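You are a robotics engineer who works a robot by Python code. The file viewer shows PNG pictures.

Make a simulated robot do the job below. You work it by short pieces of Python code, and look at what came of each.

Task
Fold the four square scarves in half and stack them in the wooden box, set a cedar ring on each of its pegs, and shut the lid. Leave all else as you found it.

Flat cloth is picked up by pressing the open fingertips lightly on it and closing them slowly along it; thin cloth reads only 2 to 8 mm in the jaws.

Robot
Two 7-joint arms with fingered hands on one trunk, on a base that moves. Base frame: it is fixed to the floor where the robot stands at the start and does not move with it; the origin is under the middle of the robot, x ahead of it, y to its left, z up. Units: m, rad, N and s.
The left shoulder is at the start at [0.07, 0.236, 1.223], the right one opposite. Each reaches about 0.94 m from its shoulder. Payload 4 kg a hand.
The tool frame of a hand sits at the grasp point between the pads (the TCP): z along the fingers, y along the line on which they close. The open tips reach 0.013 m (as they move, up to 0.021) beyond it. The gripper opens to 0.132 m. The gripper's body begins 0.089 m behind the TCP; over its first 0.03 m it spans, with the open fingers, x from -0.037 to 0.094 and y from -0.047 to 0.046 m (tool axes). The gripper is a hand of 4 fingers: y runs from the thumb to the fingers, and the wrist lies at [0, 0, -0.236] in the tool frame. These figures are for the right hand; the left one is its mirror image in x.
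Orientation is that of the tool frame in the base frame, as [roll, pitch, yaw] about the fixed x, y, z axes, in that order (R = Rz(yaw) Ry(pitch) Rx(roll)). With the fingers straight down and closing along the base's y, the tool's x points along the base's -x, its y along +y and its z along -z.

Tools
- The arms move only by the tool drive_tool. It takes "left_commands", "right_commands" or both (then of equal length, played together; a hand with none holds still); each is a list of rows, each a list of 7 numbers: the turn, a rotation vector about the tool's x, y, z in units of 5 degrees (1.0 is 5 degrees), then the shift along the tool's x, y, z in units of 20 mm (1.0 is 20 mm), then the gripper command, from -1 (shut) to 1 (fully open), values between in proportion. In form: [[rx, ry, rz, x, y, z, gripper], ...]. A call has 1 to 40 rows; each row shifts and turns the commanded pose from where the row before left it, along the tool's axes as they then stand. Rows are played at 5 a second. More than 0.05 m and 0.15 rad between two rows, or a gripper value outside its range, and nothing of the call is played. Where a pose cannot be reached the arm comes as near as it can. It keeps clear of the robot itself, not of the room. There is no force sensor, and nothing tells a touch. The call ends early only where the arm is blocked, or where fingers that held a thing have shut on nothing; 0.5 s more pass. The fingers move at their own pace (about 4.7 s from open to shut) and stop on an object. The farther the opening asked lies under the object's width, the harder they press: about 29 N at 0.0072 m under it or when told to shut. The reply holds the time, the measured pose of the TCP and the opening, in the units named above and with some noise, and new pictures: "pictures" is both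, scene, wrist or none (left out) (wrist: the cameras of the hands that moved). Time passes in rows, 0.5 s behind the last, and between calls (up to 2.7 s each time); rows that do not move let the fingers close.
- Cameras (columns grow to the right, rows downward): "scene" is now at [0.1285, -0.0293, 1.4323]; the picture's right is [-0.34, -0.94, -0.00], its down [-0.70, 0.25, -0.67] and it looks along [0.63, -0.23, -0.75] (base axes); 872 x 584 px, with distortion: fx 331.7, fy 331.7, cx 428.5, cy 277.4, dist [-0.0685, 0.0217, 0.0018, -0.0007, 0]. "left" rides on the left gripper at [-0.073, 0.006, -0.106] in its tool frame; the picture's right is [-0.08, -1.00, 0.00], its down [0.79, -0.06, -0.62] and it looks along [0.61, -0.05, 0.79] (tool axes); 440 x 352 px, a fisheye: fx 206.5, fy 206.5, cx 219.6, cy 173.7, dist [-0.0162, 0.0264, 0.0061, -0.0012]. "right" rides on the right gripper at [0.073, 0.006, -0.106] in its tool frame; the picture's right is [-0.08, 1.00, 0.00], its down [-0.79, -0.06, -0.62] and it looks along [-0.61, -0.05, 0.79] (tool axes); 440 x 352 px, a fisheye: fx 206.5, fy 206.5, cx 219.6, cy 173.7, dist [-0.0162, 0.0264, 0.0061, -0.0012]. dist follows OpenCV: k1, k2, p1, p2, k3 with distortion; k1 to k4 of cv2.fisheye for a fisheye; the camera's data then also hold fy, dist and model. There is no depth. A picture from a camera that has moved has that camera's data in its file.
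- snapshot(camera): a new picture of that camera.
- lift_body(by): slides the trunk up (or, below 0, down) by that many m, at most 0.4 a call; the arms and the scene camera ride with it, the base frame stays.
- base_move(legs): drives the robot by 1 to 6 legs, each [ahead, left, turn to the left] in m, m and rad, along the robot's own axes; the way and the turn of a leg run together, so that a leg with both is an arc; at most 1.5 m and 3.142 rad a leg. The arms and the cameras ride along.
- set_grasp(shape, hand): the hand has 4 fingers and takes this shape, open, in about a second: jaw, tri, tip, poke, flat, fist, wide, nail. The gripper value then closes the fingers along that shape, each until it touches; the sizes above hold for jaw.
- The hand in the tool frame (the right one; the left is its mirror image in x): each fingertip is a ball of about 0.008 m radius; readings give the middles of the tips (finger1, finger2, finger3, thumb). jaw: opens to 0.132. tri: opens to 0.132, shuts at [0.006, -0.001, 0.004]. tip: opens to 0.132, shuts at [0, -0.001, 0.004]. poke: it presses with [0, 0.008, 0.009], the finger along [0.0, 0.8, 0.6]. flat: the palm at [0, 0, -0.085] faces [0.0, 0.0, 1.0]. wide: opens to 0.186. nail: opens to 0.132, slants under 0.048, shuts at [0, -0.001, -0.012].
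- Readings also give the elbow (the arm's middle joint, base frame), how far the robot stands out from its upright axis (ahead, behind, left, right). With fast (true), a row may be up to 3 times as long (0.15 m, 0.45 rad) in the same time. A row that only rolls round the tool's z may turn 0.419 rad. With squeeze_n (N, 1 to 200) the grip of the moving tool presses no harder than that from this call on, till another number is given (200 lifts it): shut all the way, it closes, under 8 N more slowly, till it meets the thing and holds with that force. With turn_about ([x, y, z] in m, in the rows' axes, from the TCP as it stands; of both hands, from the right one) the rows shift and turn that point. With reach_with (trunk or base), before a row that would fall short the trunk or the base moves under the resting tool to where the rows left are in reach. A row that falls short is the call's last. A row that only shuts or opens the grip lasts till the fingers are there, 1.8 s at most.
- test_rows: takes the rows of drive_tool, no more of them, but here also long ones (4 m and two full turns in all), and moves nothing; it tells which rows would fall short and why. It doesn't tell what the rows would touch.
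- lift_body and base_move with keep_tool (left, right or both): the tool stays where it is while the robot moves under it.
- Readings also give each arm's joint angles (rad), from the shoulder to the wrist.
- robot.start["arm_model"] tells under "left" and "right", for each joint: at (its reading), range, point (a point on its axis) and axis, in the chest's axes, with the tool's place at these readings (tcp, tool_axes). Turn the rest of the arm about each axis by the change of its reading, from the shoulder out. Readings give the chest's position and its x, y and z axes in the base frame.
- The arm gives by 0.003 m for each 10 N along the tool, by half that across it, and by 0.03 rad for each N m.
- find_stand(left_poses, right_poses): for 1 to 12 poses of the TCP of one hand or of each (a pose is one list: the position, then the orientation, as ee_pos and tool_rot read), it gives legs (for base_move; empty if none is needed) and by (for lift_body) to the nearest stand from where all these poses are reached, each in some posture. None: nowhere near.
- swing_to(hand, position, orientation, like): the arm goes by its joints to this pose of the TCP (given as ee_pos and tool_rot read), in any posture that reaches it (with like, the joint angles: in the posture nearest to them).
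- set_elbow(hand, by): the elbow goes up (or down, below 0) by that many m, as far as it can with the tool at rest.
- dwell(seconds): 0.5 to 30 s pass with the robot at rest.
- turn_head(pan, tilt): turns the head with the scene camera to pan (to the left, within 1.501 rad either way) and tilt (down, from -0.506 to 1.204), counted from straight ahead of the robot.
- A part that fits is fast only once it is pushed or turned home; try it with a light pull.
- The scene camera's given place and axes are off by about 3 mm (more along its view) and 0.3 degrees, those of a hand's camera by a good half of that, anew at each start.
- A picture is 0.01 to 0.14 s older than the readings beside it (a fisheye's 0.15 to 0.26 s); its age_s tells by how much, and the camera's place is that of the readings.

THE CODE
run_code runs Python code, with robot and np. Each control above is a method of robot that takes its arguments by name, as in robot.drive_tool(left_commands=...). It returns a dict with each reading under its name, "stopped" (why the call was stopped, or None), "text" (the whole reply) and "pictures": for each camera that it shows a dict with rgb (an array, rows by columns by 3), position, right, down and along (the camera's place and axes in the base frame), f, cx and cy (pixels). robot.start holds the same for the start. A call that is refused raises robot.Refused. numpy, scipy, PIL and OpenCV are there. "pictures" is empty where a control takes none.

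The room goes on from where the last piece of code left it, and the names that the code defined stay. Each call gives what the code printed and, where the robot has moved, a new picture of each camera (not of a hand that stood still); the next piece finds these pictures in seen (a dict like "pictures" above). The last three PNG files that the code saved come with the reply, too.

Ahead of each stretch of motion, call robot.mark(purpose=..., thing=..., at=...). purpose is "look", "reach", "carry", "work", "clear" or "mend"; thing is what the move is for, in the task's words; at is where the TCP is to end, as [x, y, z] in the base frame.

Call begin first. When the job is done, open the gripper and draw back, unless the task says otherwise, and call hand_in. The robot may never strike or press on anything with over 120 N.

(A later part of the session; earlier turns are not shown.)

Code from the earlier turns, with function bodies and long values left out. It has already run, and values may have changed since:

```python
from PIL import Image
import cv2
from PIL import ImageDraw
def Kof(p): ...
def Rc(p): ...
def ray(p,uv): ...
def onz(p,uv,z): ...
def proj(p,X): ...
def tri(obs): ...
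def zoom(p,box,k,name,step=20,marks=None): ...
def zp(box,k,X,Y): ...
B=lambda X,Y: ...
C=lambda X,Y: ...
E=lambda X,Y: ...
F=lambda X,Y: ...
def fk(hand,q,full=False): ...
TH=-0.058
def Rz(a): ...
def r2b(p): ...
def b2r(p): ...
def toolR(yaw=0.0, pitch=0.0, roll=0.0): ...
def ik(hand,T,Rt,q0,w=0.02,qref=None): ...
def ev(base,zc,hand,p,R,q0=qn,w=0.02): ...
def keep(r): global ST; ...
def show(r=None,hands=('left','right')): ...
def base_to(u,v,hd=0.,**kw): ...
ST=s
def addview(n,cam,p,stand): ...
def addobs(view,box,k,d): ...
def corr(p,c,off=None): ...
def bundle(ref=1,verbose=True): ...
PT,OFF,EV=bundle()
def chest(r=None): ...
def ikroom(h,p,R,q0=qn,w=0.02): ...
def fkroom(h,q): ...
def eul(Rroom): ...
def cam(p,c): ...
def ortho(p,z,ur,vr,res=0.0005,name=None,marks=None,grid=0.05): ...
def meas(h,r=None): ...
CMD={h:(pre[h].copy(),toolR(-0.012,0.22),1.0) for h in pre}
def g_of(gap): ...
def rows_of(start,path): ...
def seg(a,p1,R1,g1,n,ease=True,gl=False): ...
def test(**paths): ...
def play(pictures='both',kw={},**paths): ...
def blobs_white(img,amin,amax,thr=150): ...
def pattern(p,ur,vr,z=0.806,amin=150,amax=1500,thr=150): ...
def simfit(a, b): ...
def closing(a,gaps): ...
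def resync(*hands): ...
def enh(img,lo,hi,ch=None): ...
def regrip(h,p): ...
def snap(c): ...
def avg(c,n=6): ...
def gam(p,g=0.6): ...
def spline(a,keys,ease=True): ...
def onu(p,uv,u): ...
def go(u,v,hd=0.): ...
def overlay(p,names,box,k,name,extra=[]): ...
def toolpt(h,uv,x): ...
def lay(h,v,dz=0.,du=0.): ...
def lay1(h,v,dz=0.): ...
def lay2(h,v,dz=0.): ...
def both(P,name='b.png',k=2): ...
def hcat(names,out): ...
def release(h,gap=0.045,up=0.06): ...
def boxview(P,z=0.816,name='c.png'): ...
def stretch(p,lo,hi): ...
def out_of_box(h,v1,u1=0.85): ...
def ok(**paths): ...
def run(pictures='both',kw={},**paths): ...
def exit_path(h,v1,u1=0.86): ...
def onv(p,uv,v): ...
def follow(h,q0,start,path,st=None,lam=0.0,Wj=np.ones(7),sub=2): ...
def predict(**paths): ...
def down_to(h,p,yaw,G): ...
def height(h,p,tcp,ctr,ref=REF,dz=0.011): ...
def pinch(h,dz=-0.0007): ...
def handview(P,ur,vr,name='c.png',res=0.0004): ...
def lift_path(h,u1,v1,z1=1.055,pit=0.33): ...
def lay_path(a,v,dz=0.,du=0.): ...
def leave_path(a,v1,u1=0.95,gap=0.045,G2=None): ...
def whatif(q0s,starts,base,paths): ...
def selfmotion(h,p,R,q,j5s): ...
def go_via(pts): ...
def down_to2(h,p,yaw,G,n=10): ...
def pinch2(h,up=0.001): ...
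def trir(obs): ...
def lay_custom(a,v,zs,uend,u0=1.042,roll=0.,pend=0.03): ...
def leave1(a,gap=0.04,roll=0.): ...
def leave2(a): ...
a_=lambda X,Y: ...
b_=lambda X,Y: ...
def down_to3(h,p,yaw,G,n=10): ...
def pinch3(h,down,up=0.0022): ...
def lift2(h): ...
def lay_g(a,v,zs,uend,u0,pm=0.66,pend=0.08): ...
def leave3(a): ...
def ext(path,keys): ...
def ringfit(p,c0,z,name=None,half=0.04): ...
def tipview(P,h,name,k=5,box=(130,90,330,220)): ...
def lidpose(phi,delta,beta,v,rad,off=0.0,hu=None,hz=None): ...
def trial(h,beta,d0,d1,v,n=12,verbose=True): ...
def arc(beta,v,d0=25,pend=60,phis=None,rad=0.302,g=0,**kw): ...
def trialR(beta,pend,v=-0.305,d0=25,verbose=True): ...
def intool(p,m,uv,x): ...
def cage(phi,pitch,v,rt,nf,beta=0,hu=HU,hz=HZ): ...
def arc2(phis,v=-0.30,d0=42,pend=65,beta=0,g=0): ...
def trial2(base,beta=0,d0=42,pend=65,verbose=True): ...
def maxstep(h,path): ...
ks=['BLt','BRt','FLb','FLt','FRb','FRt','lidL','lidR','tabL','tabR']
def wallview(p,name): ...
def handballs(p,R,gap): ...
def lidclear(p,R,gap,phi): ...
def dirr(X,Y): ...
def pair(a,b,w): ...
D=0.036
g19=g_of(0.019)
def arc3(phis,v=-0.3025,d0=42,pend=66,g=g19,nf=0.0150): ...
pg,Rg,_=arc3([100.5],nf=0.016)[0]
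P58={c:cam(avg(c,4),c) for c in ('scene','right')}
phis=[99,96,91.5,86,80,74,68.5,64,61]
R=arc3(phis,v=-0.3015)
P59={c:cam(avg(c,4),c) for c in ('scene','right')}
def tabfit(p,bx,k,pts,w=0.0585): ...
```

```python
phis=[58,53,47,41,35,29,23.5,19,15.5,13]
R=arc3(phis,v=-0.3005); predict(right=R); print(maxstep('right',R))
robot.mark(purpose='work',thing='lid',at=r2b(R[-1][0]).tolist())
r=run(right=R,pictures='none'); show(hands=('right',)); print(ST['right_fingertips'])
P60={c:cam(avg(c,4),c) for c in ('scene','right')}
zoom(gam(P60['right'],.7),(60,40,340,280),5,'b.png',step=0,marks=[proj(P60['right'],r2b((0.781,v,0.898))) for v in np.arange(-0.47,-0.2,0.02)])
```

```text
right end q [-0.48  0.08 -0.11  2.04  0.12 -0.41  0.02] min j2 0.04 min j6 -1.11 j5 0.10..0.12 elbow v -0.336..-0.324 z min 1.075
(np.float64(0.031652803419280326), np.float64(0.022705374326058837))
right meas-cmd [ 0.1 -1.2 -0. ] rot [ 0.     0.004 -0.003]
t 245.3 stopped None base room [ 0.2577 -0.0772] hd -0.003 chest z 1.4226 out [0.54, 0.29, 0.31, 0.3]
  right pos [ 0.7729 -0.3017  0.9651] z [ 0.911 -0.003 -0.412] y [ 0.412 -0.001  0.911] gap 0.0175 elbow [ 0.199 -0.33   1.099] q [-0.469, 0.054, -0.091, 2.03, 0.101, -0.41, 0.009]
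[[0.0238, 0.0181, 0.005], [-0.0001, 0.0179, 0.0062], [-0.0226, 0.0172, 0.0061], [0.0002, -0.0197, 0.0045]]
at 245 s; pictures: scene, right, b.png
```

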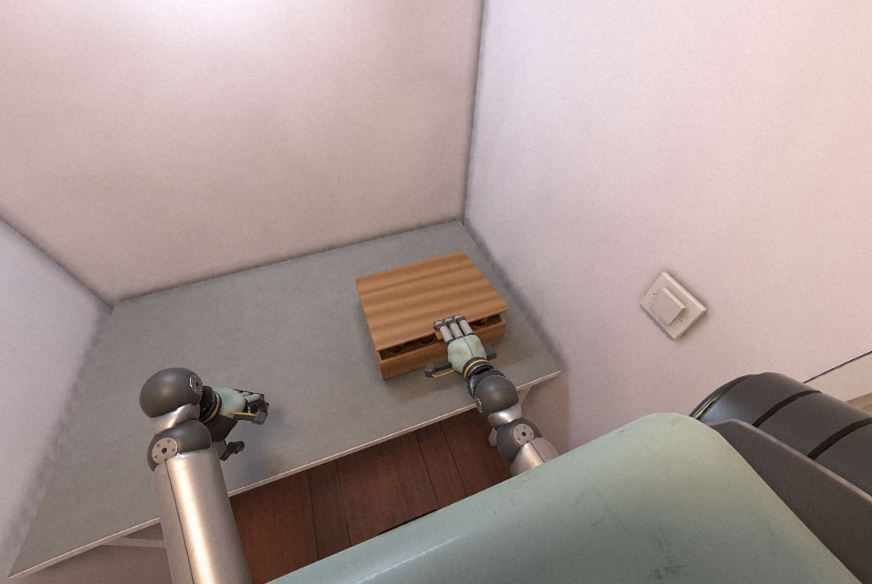

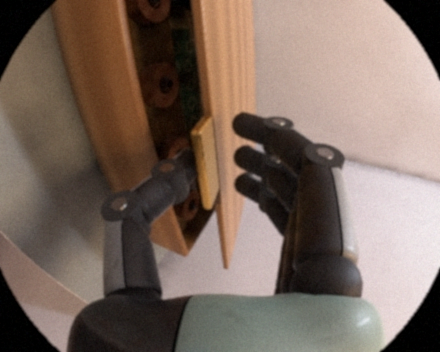

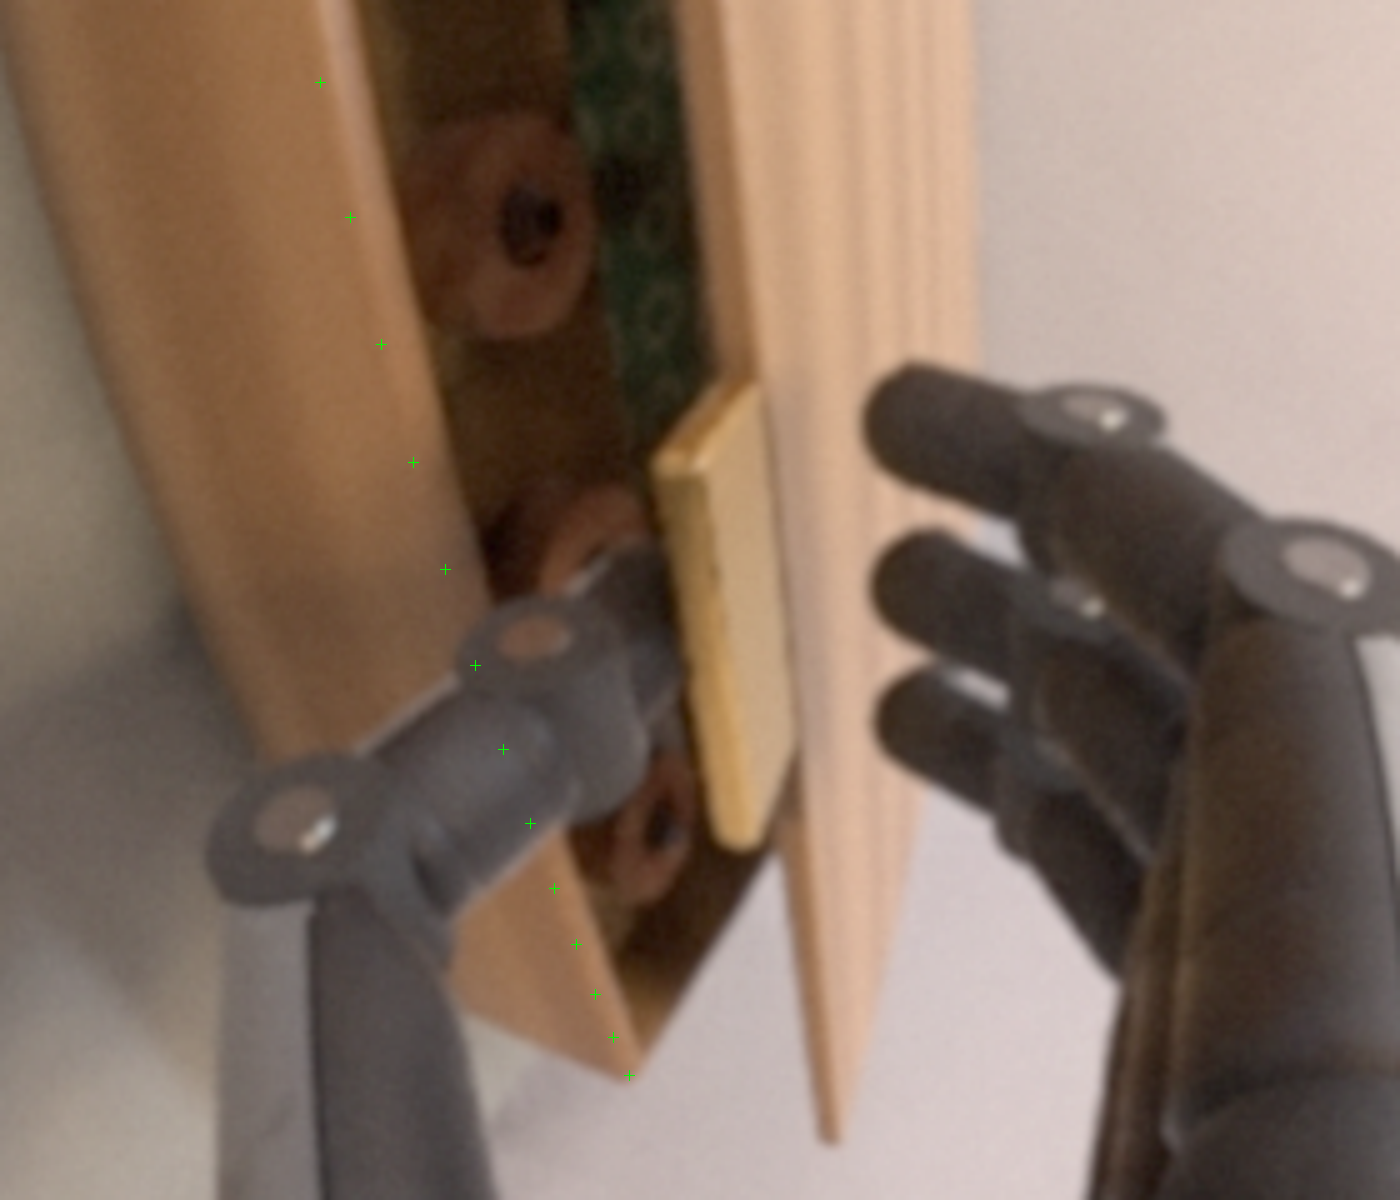

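```python
phis=[10.5,8,6,4.5,3.3,2.3,1.5,0.8]
R=arc3(phis,v=-0.3005)
robot.mark(purpose='work',thing='lid',at=r2b(R[-1][0]).tolist())
r=run(right=R,pictures='none'); show(hands=('right',)); print(ST['right_fingertips'])
P61={c:cam(avg(c,8),c) for c in ('scene','right')}
zoom(gam(P61['right'],.7),(60,0,340,300),4,'t1.png',step=0,marks=[proj(P61['right'],r2b((0.781,v,0.898))) for v in np.arange(-0.47,-0.2,0.04)])
zoom(gam(P61['scene'],.8),(340,235,520,395),4,'t2.png',step=0); hcat(['t1.png','t2.png'],'b.png')
```

```text
right meas-cmd [ 0.3 -1.3  0.9] rot [ 0.     0.005 -0.003]
t 247.4 stopped None base room [ 0.2577 -0.0772] hd -0.003 chest z 1.4226 out [0.53, 0.29, 0.31, 0.3]
  right pos [ 0.7697 -0.3018  0.904 ] z [ 0.911 -0.003 -0.412] y [ 0.412 -0.001  0.911] gap 0.0167 elbow [ 0.207 -0.329  1.096] q [-0.447, 0.051, -0.093, 1.841, 0.096, -0.246, 0.026]
[[0.0238, 0.0181, 0.005], [-0.0001, 0.0179, 0.0062], [-0.0226, 0.0172, 0.0061], [0.0002, -0.0197, 0.0045]]
at 247 s; pictures: scene, right, b.png
```

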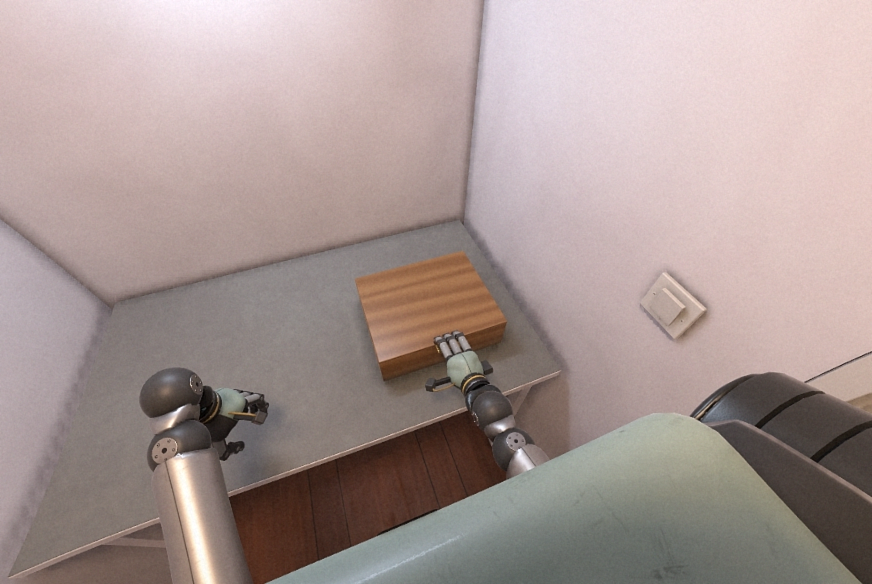

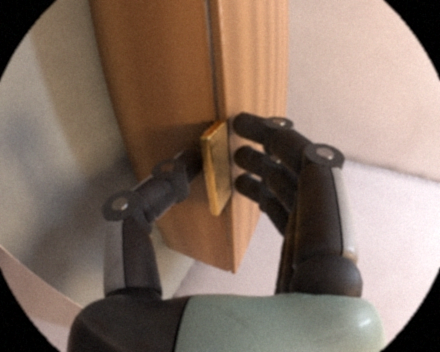

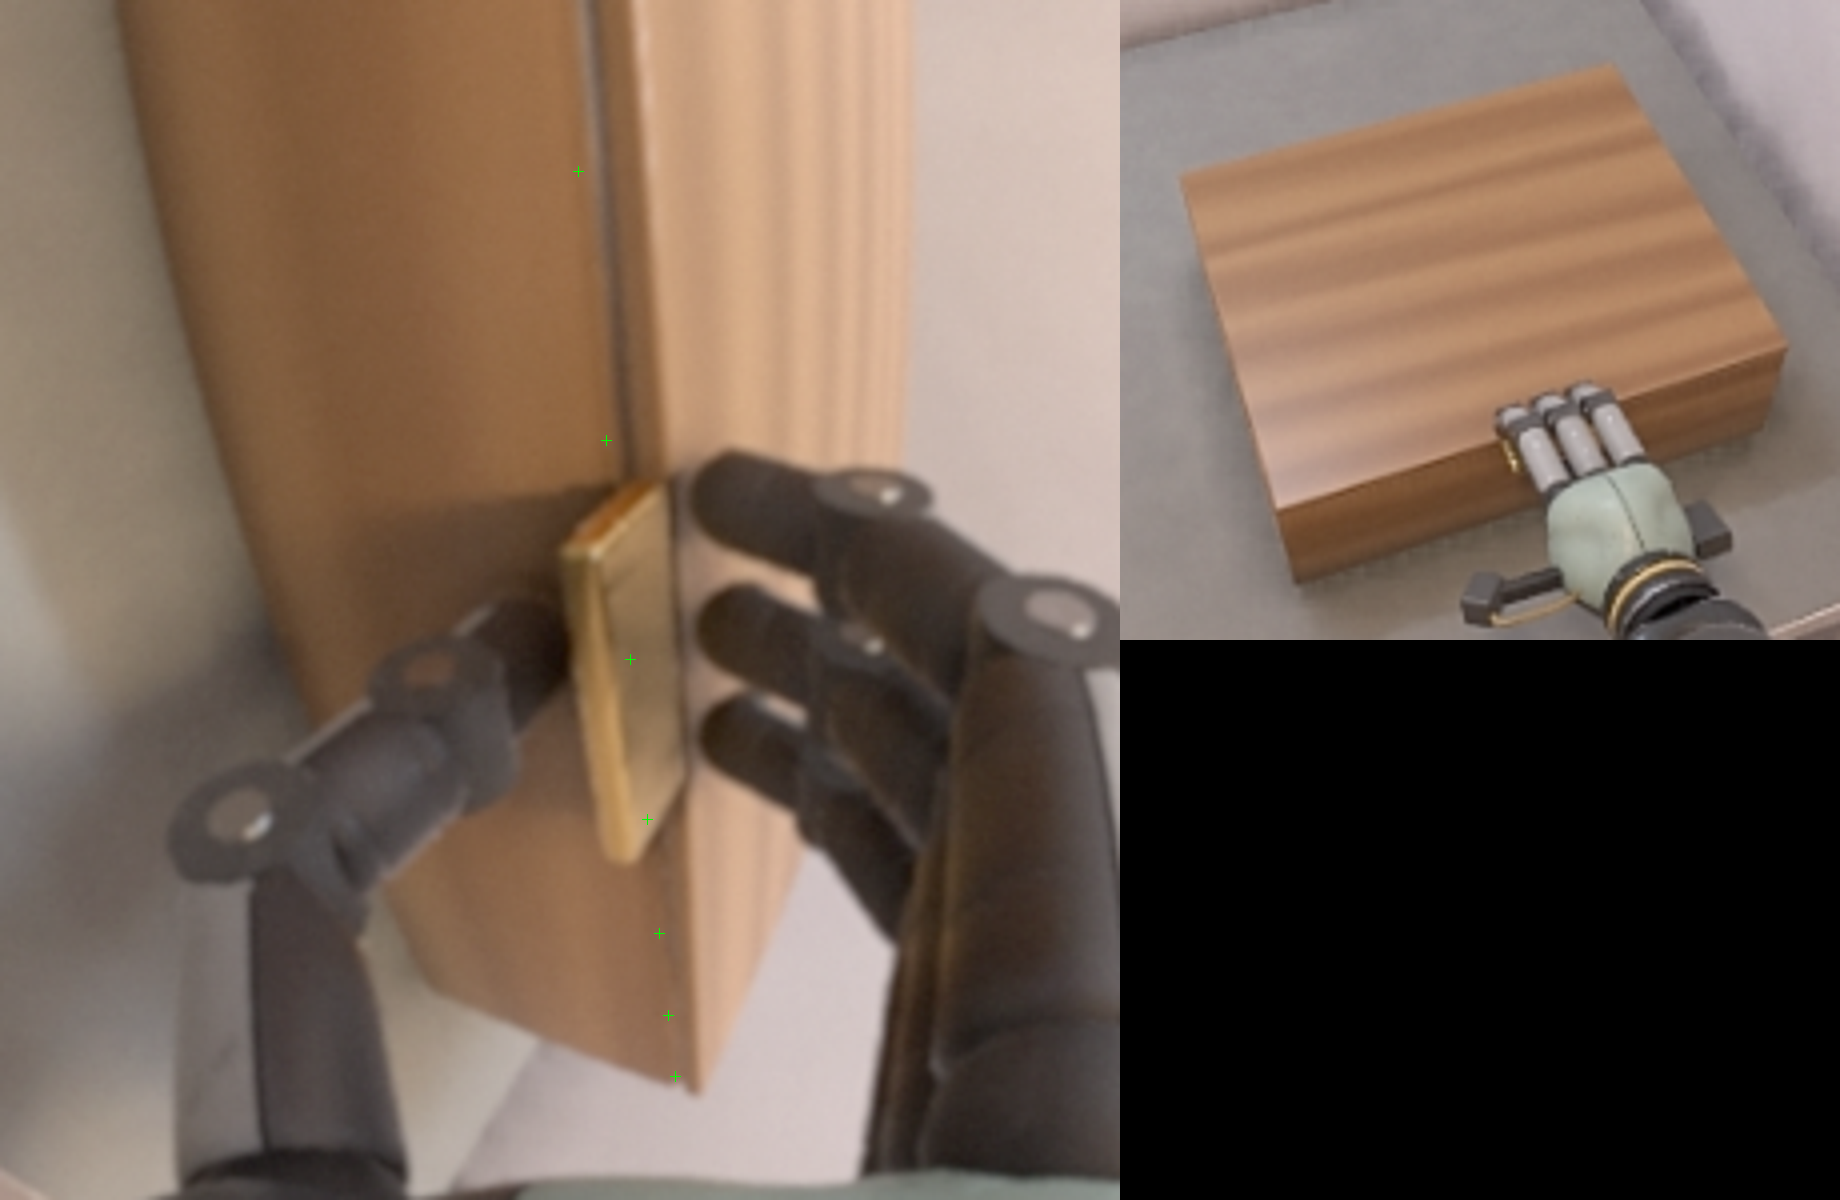

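```python
def frontview(p,u,name,res=0.0002):
    vs=np.arange(-0.19,-0.49,-res); zs=np.arange(0.925,0.875,-res/2); Z,V=np.meshgrid(zs,vs,indexing='ij')
    uv=proj(p,np.c_[np.full(V.size,u),V.ravel(),Z.ravel()]@Rz(TH).T).astype(np.float32).reshape(*V.shape,2)
    im=Image.fromarray(cv2.remap(gam(p,.8)['rgb'],uv[...,0],uv[...,1],cv2.INTER_CUBIC)); d=ImageDraw.Draw(im)
    for z in np.arange(0.88,0.925,0.005): d.text((2,(0.925-z)/res*2-5),'%.3f -'%z,fill=(0,255,255))
    im.save(name)
frontview(P61['right'],0.781,'a.png'); frontview(P60['right'],0.781,'b.png')
p=P61['scene']; bx=(340,235,520,395)
for nm,(X,Yy),uv_ in (('FL',(156,510),(0.78,-0.128)),('BL',(60,176),(1.065,-0.128)),('BR',(493,62),(1.065,-0.4745)),('FR',(667,345),(0.78,-0.4745))):
    print(nm,b2r(onz(p,zp(bx,4,X,Yy),0.91)).round(4))
```

```text
FL [ 0.7801 -0.1272  0.91  ]
BL [ 1.0655 -0.1285  0.91  ]
BR [ 1.0675 -0.4766  0.91  ]
FR [ 0.78   -0.4734  0.91  ]
at 247 s; pictures: a.png, b.png
```

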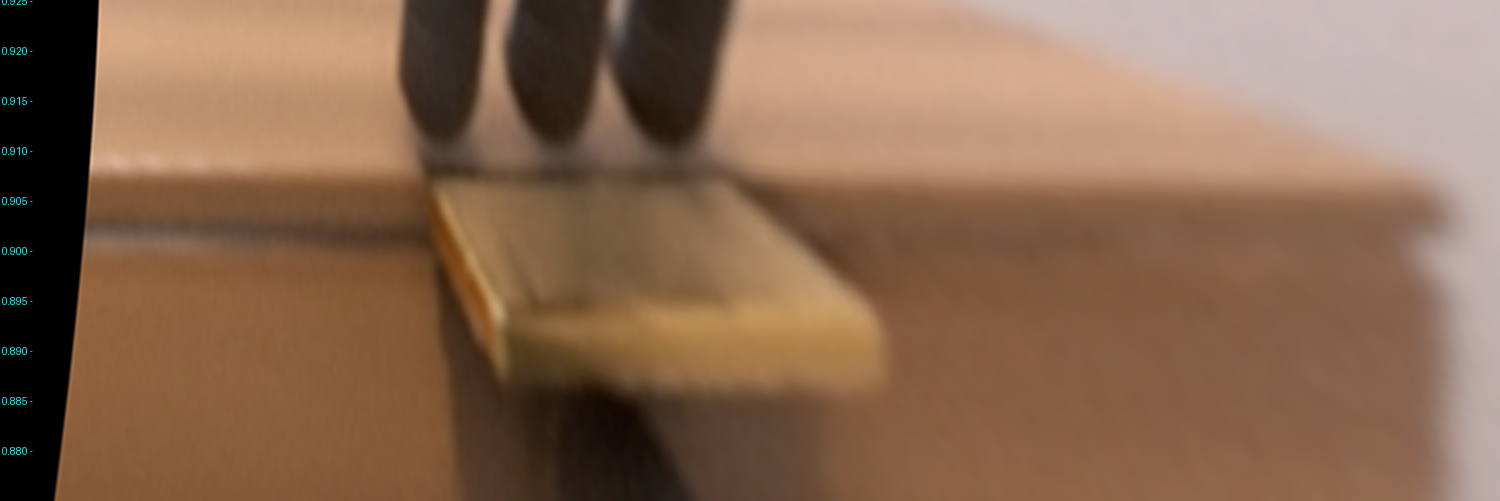

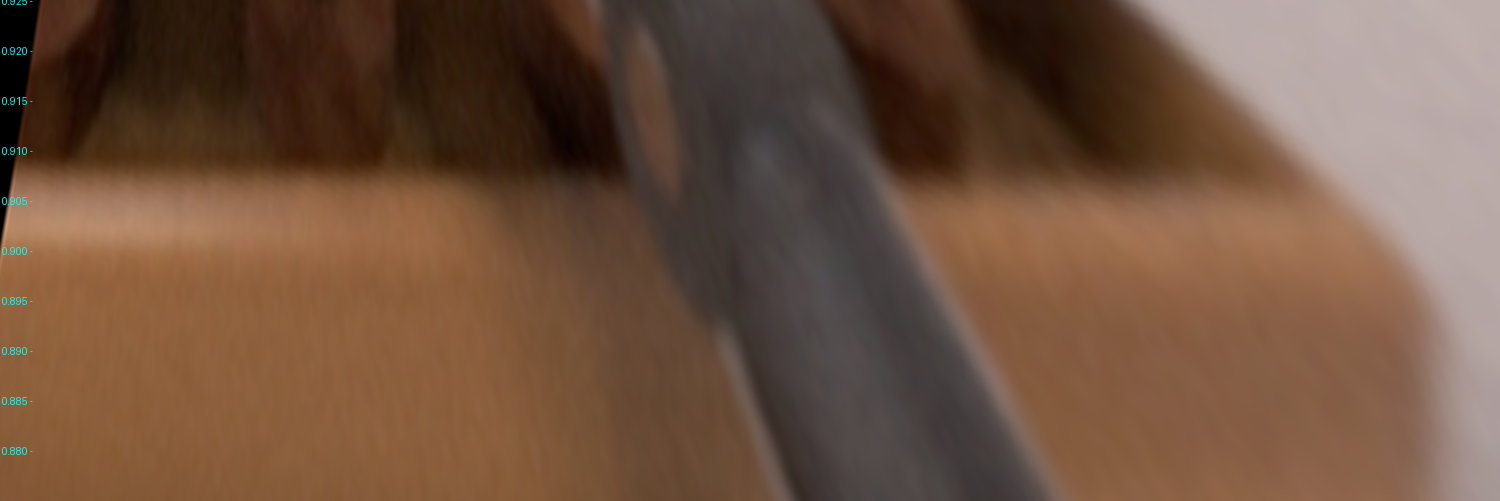

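```python
a=CMD['right']; g80=g_of(0.08)
R=spline(a,[(3,a[0]+[-0.035,0,0.001],a[1],g80),(5,(0.655,-0.31,0.935),toolR(0,0.95,0),g80),(1,(0.65,-0.311,0.937),toolR(0,0.94,0),g80)])
predict(right=R); print(maxstep('right',R))
robot.mark(purpose='clear',thing='lid',at=r2b(R[-1][0]).tolist())
r=run(right=R,pictures='none'); show()
P62={c:cam(avg(c,8),c) for c in ('scene','right')}
zoom(gam(P62['scene'],.8),(330,225,570,425),5,'b.png',step=0)
```

```text
right end q [-0.78  0.09 -0.07  2.23  0.09 -0.51  0.03] min j2 0.05 min j6 -0.51 j5 0.09..0.10 elbow v -0.340..-0.327 z min 1.100
(np.float64(0.020603103173433866), np.float64(0.05629937794248706))
right meas-cmd [ 0.8 -1.7 -0.2] rot [ 0.     0.001 -0.001]
t 250.1 stopped None base room [ 0.2577 -0.0772] hd -0.003 chest z 1.4225 out [0.52, 0.29, 0.31, 0.32]
  left pos [0.7104 0.1753 0.9301] z [ 0.093 -0.048 -0.995] y [ 0.872 -0.478  0.104] gap 0.049 elbow [0.345 0.124 1.076] q [-0.044, -0.112, 0.185, 1.972, -0.138, -1.827, -0.562]
  right pos [ 0.6508 -0.3127  0.9368] z [ 0.807 -0.001 -0.591] y [ 0.591 -0.     0.807] gap 0.0798 elbow [ 0.109 -0.343  1.153] q [-0.773, 0.093, -0.073, 2.222, 0.096, -0.506, 0.035]
at 250 s; pictures: scene, right, b.png
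```

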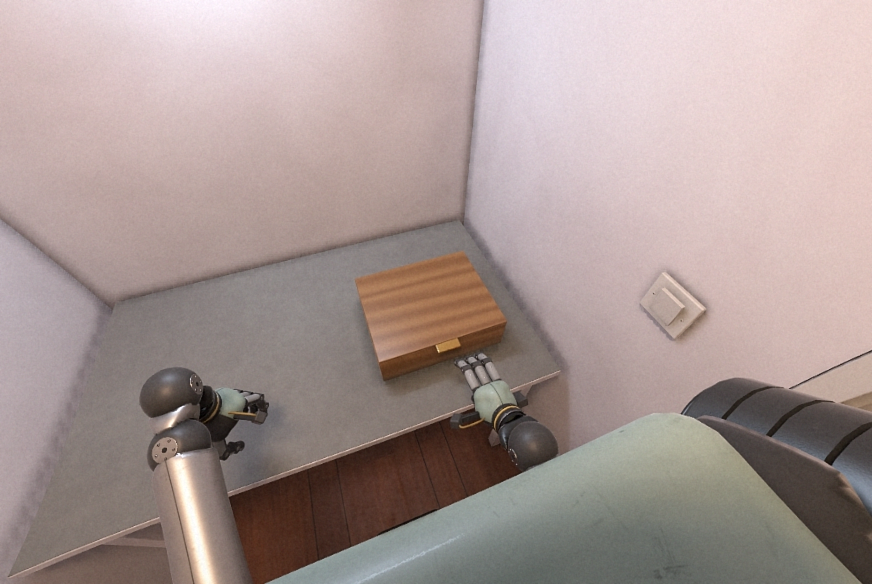

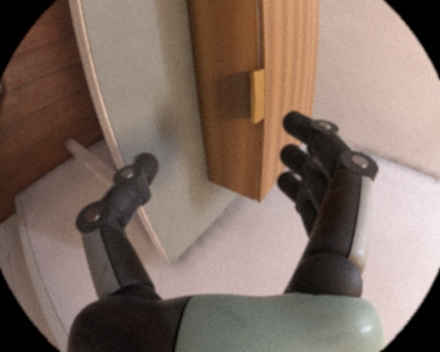

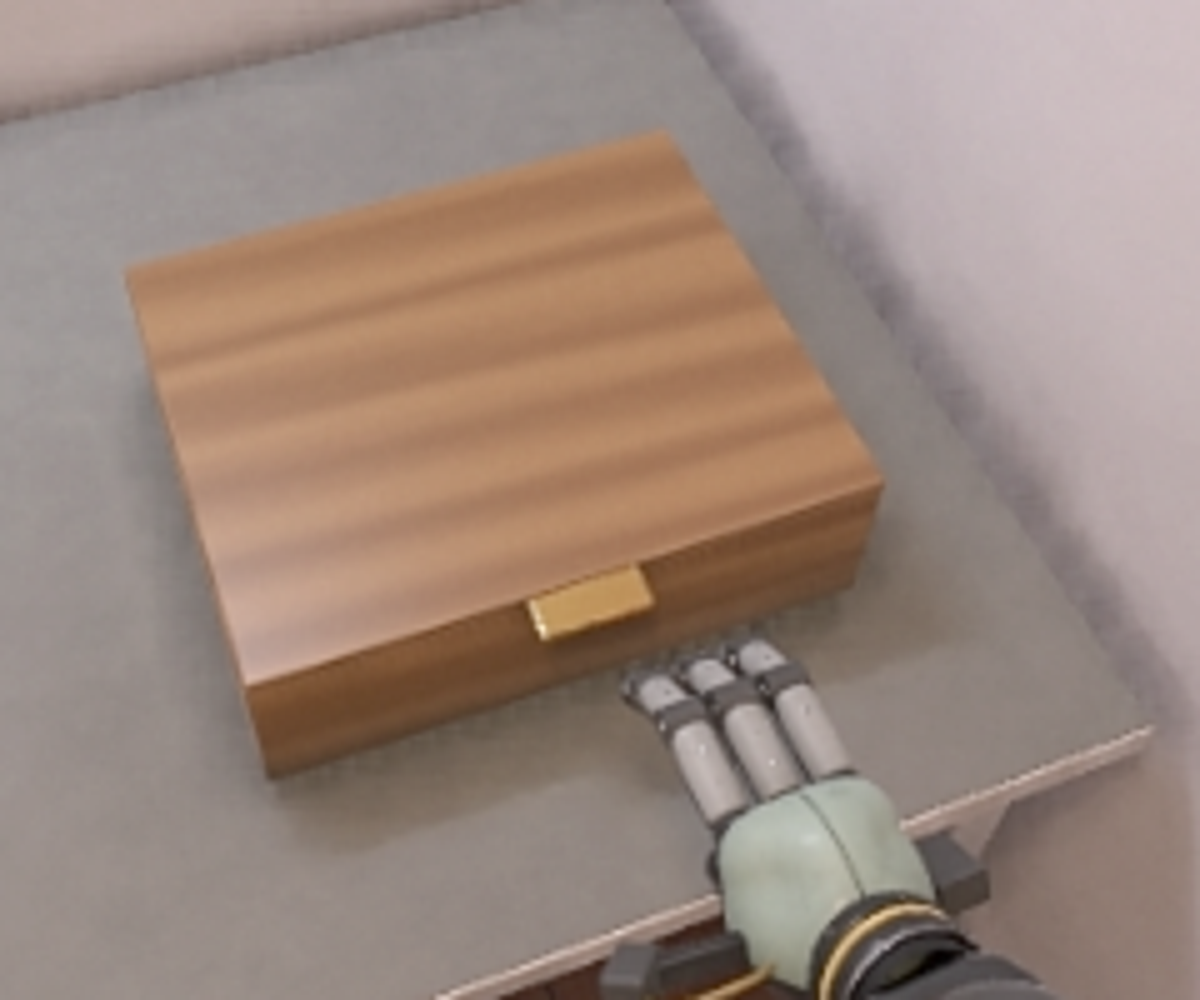

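Request:
hand_in()

```text
Handed in.
```

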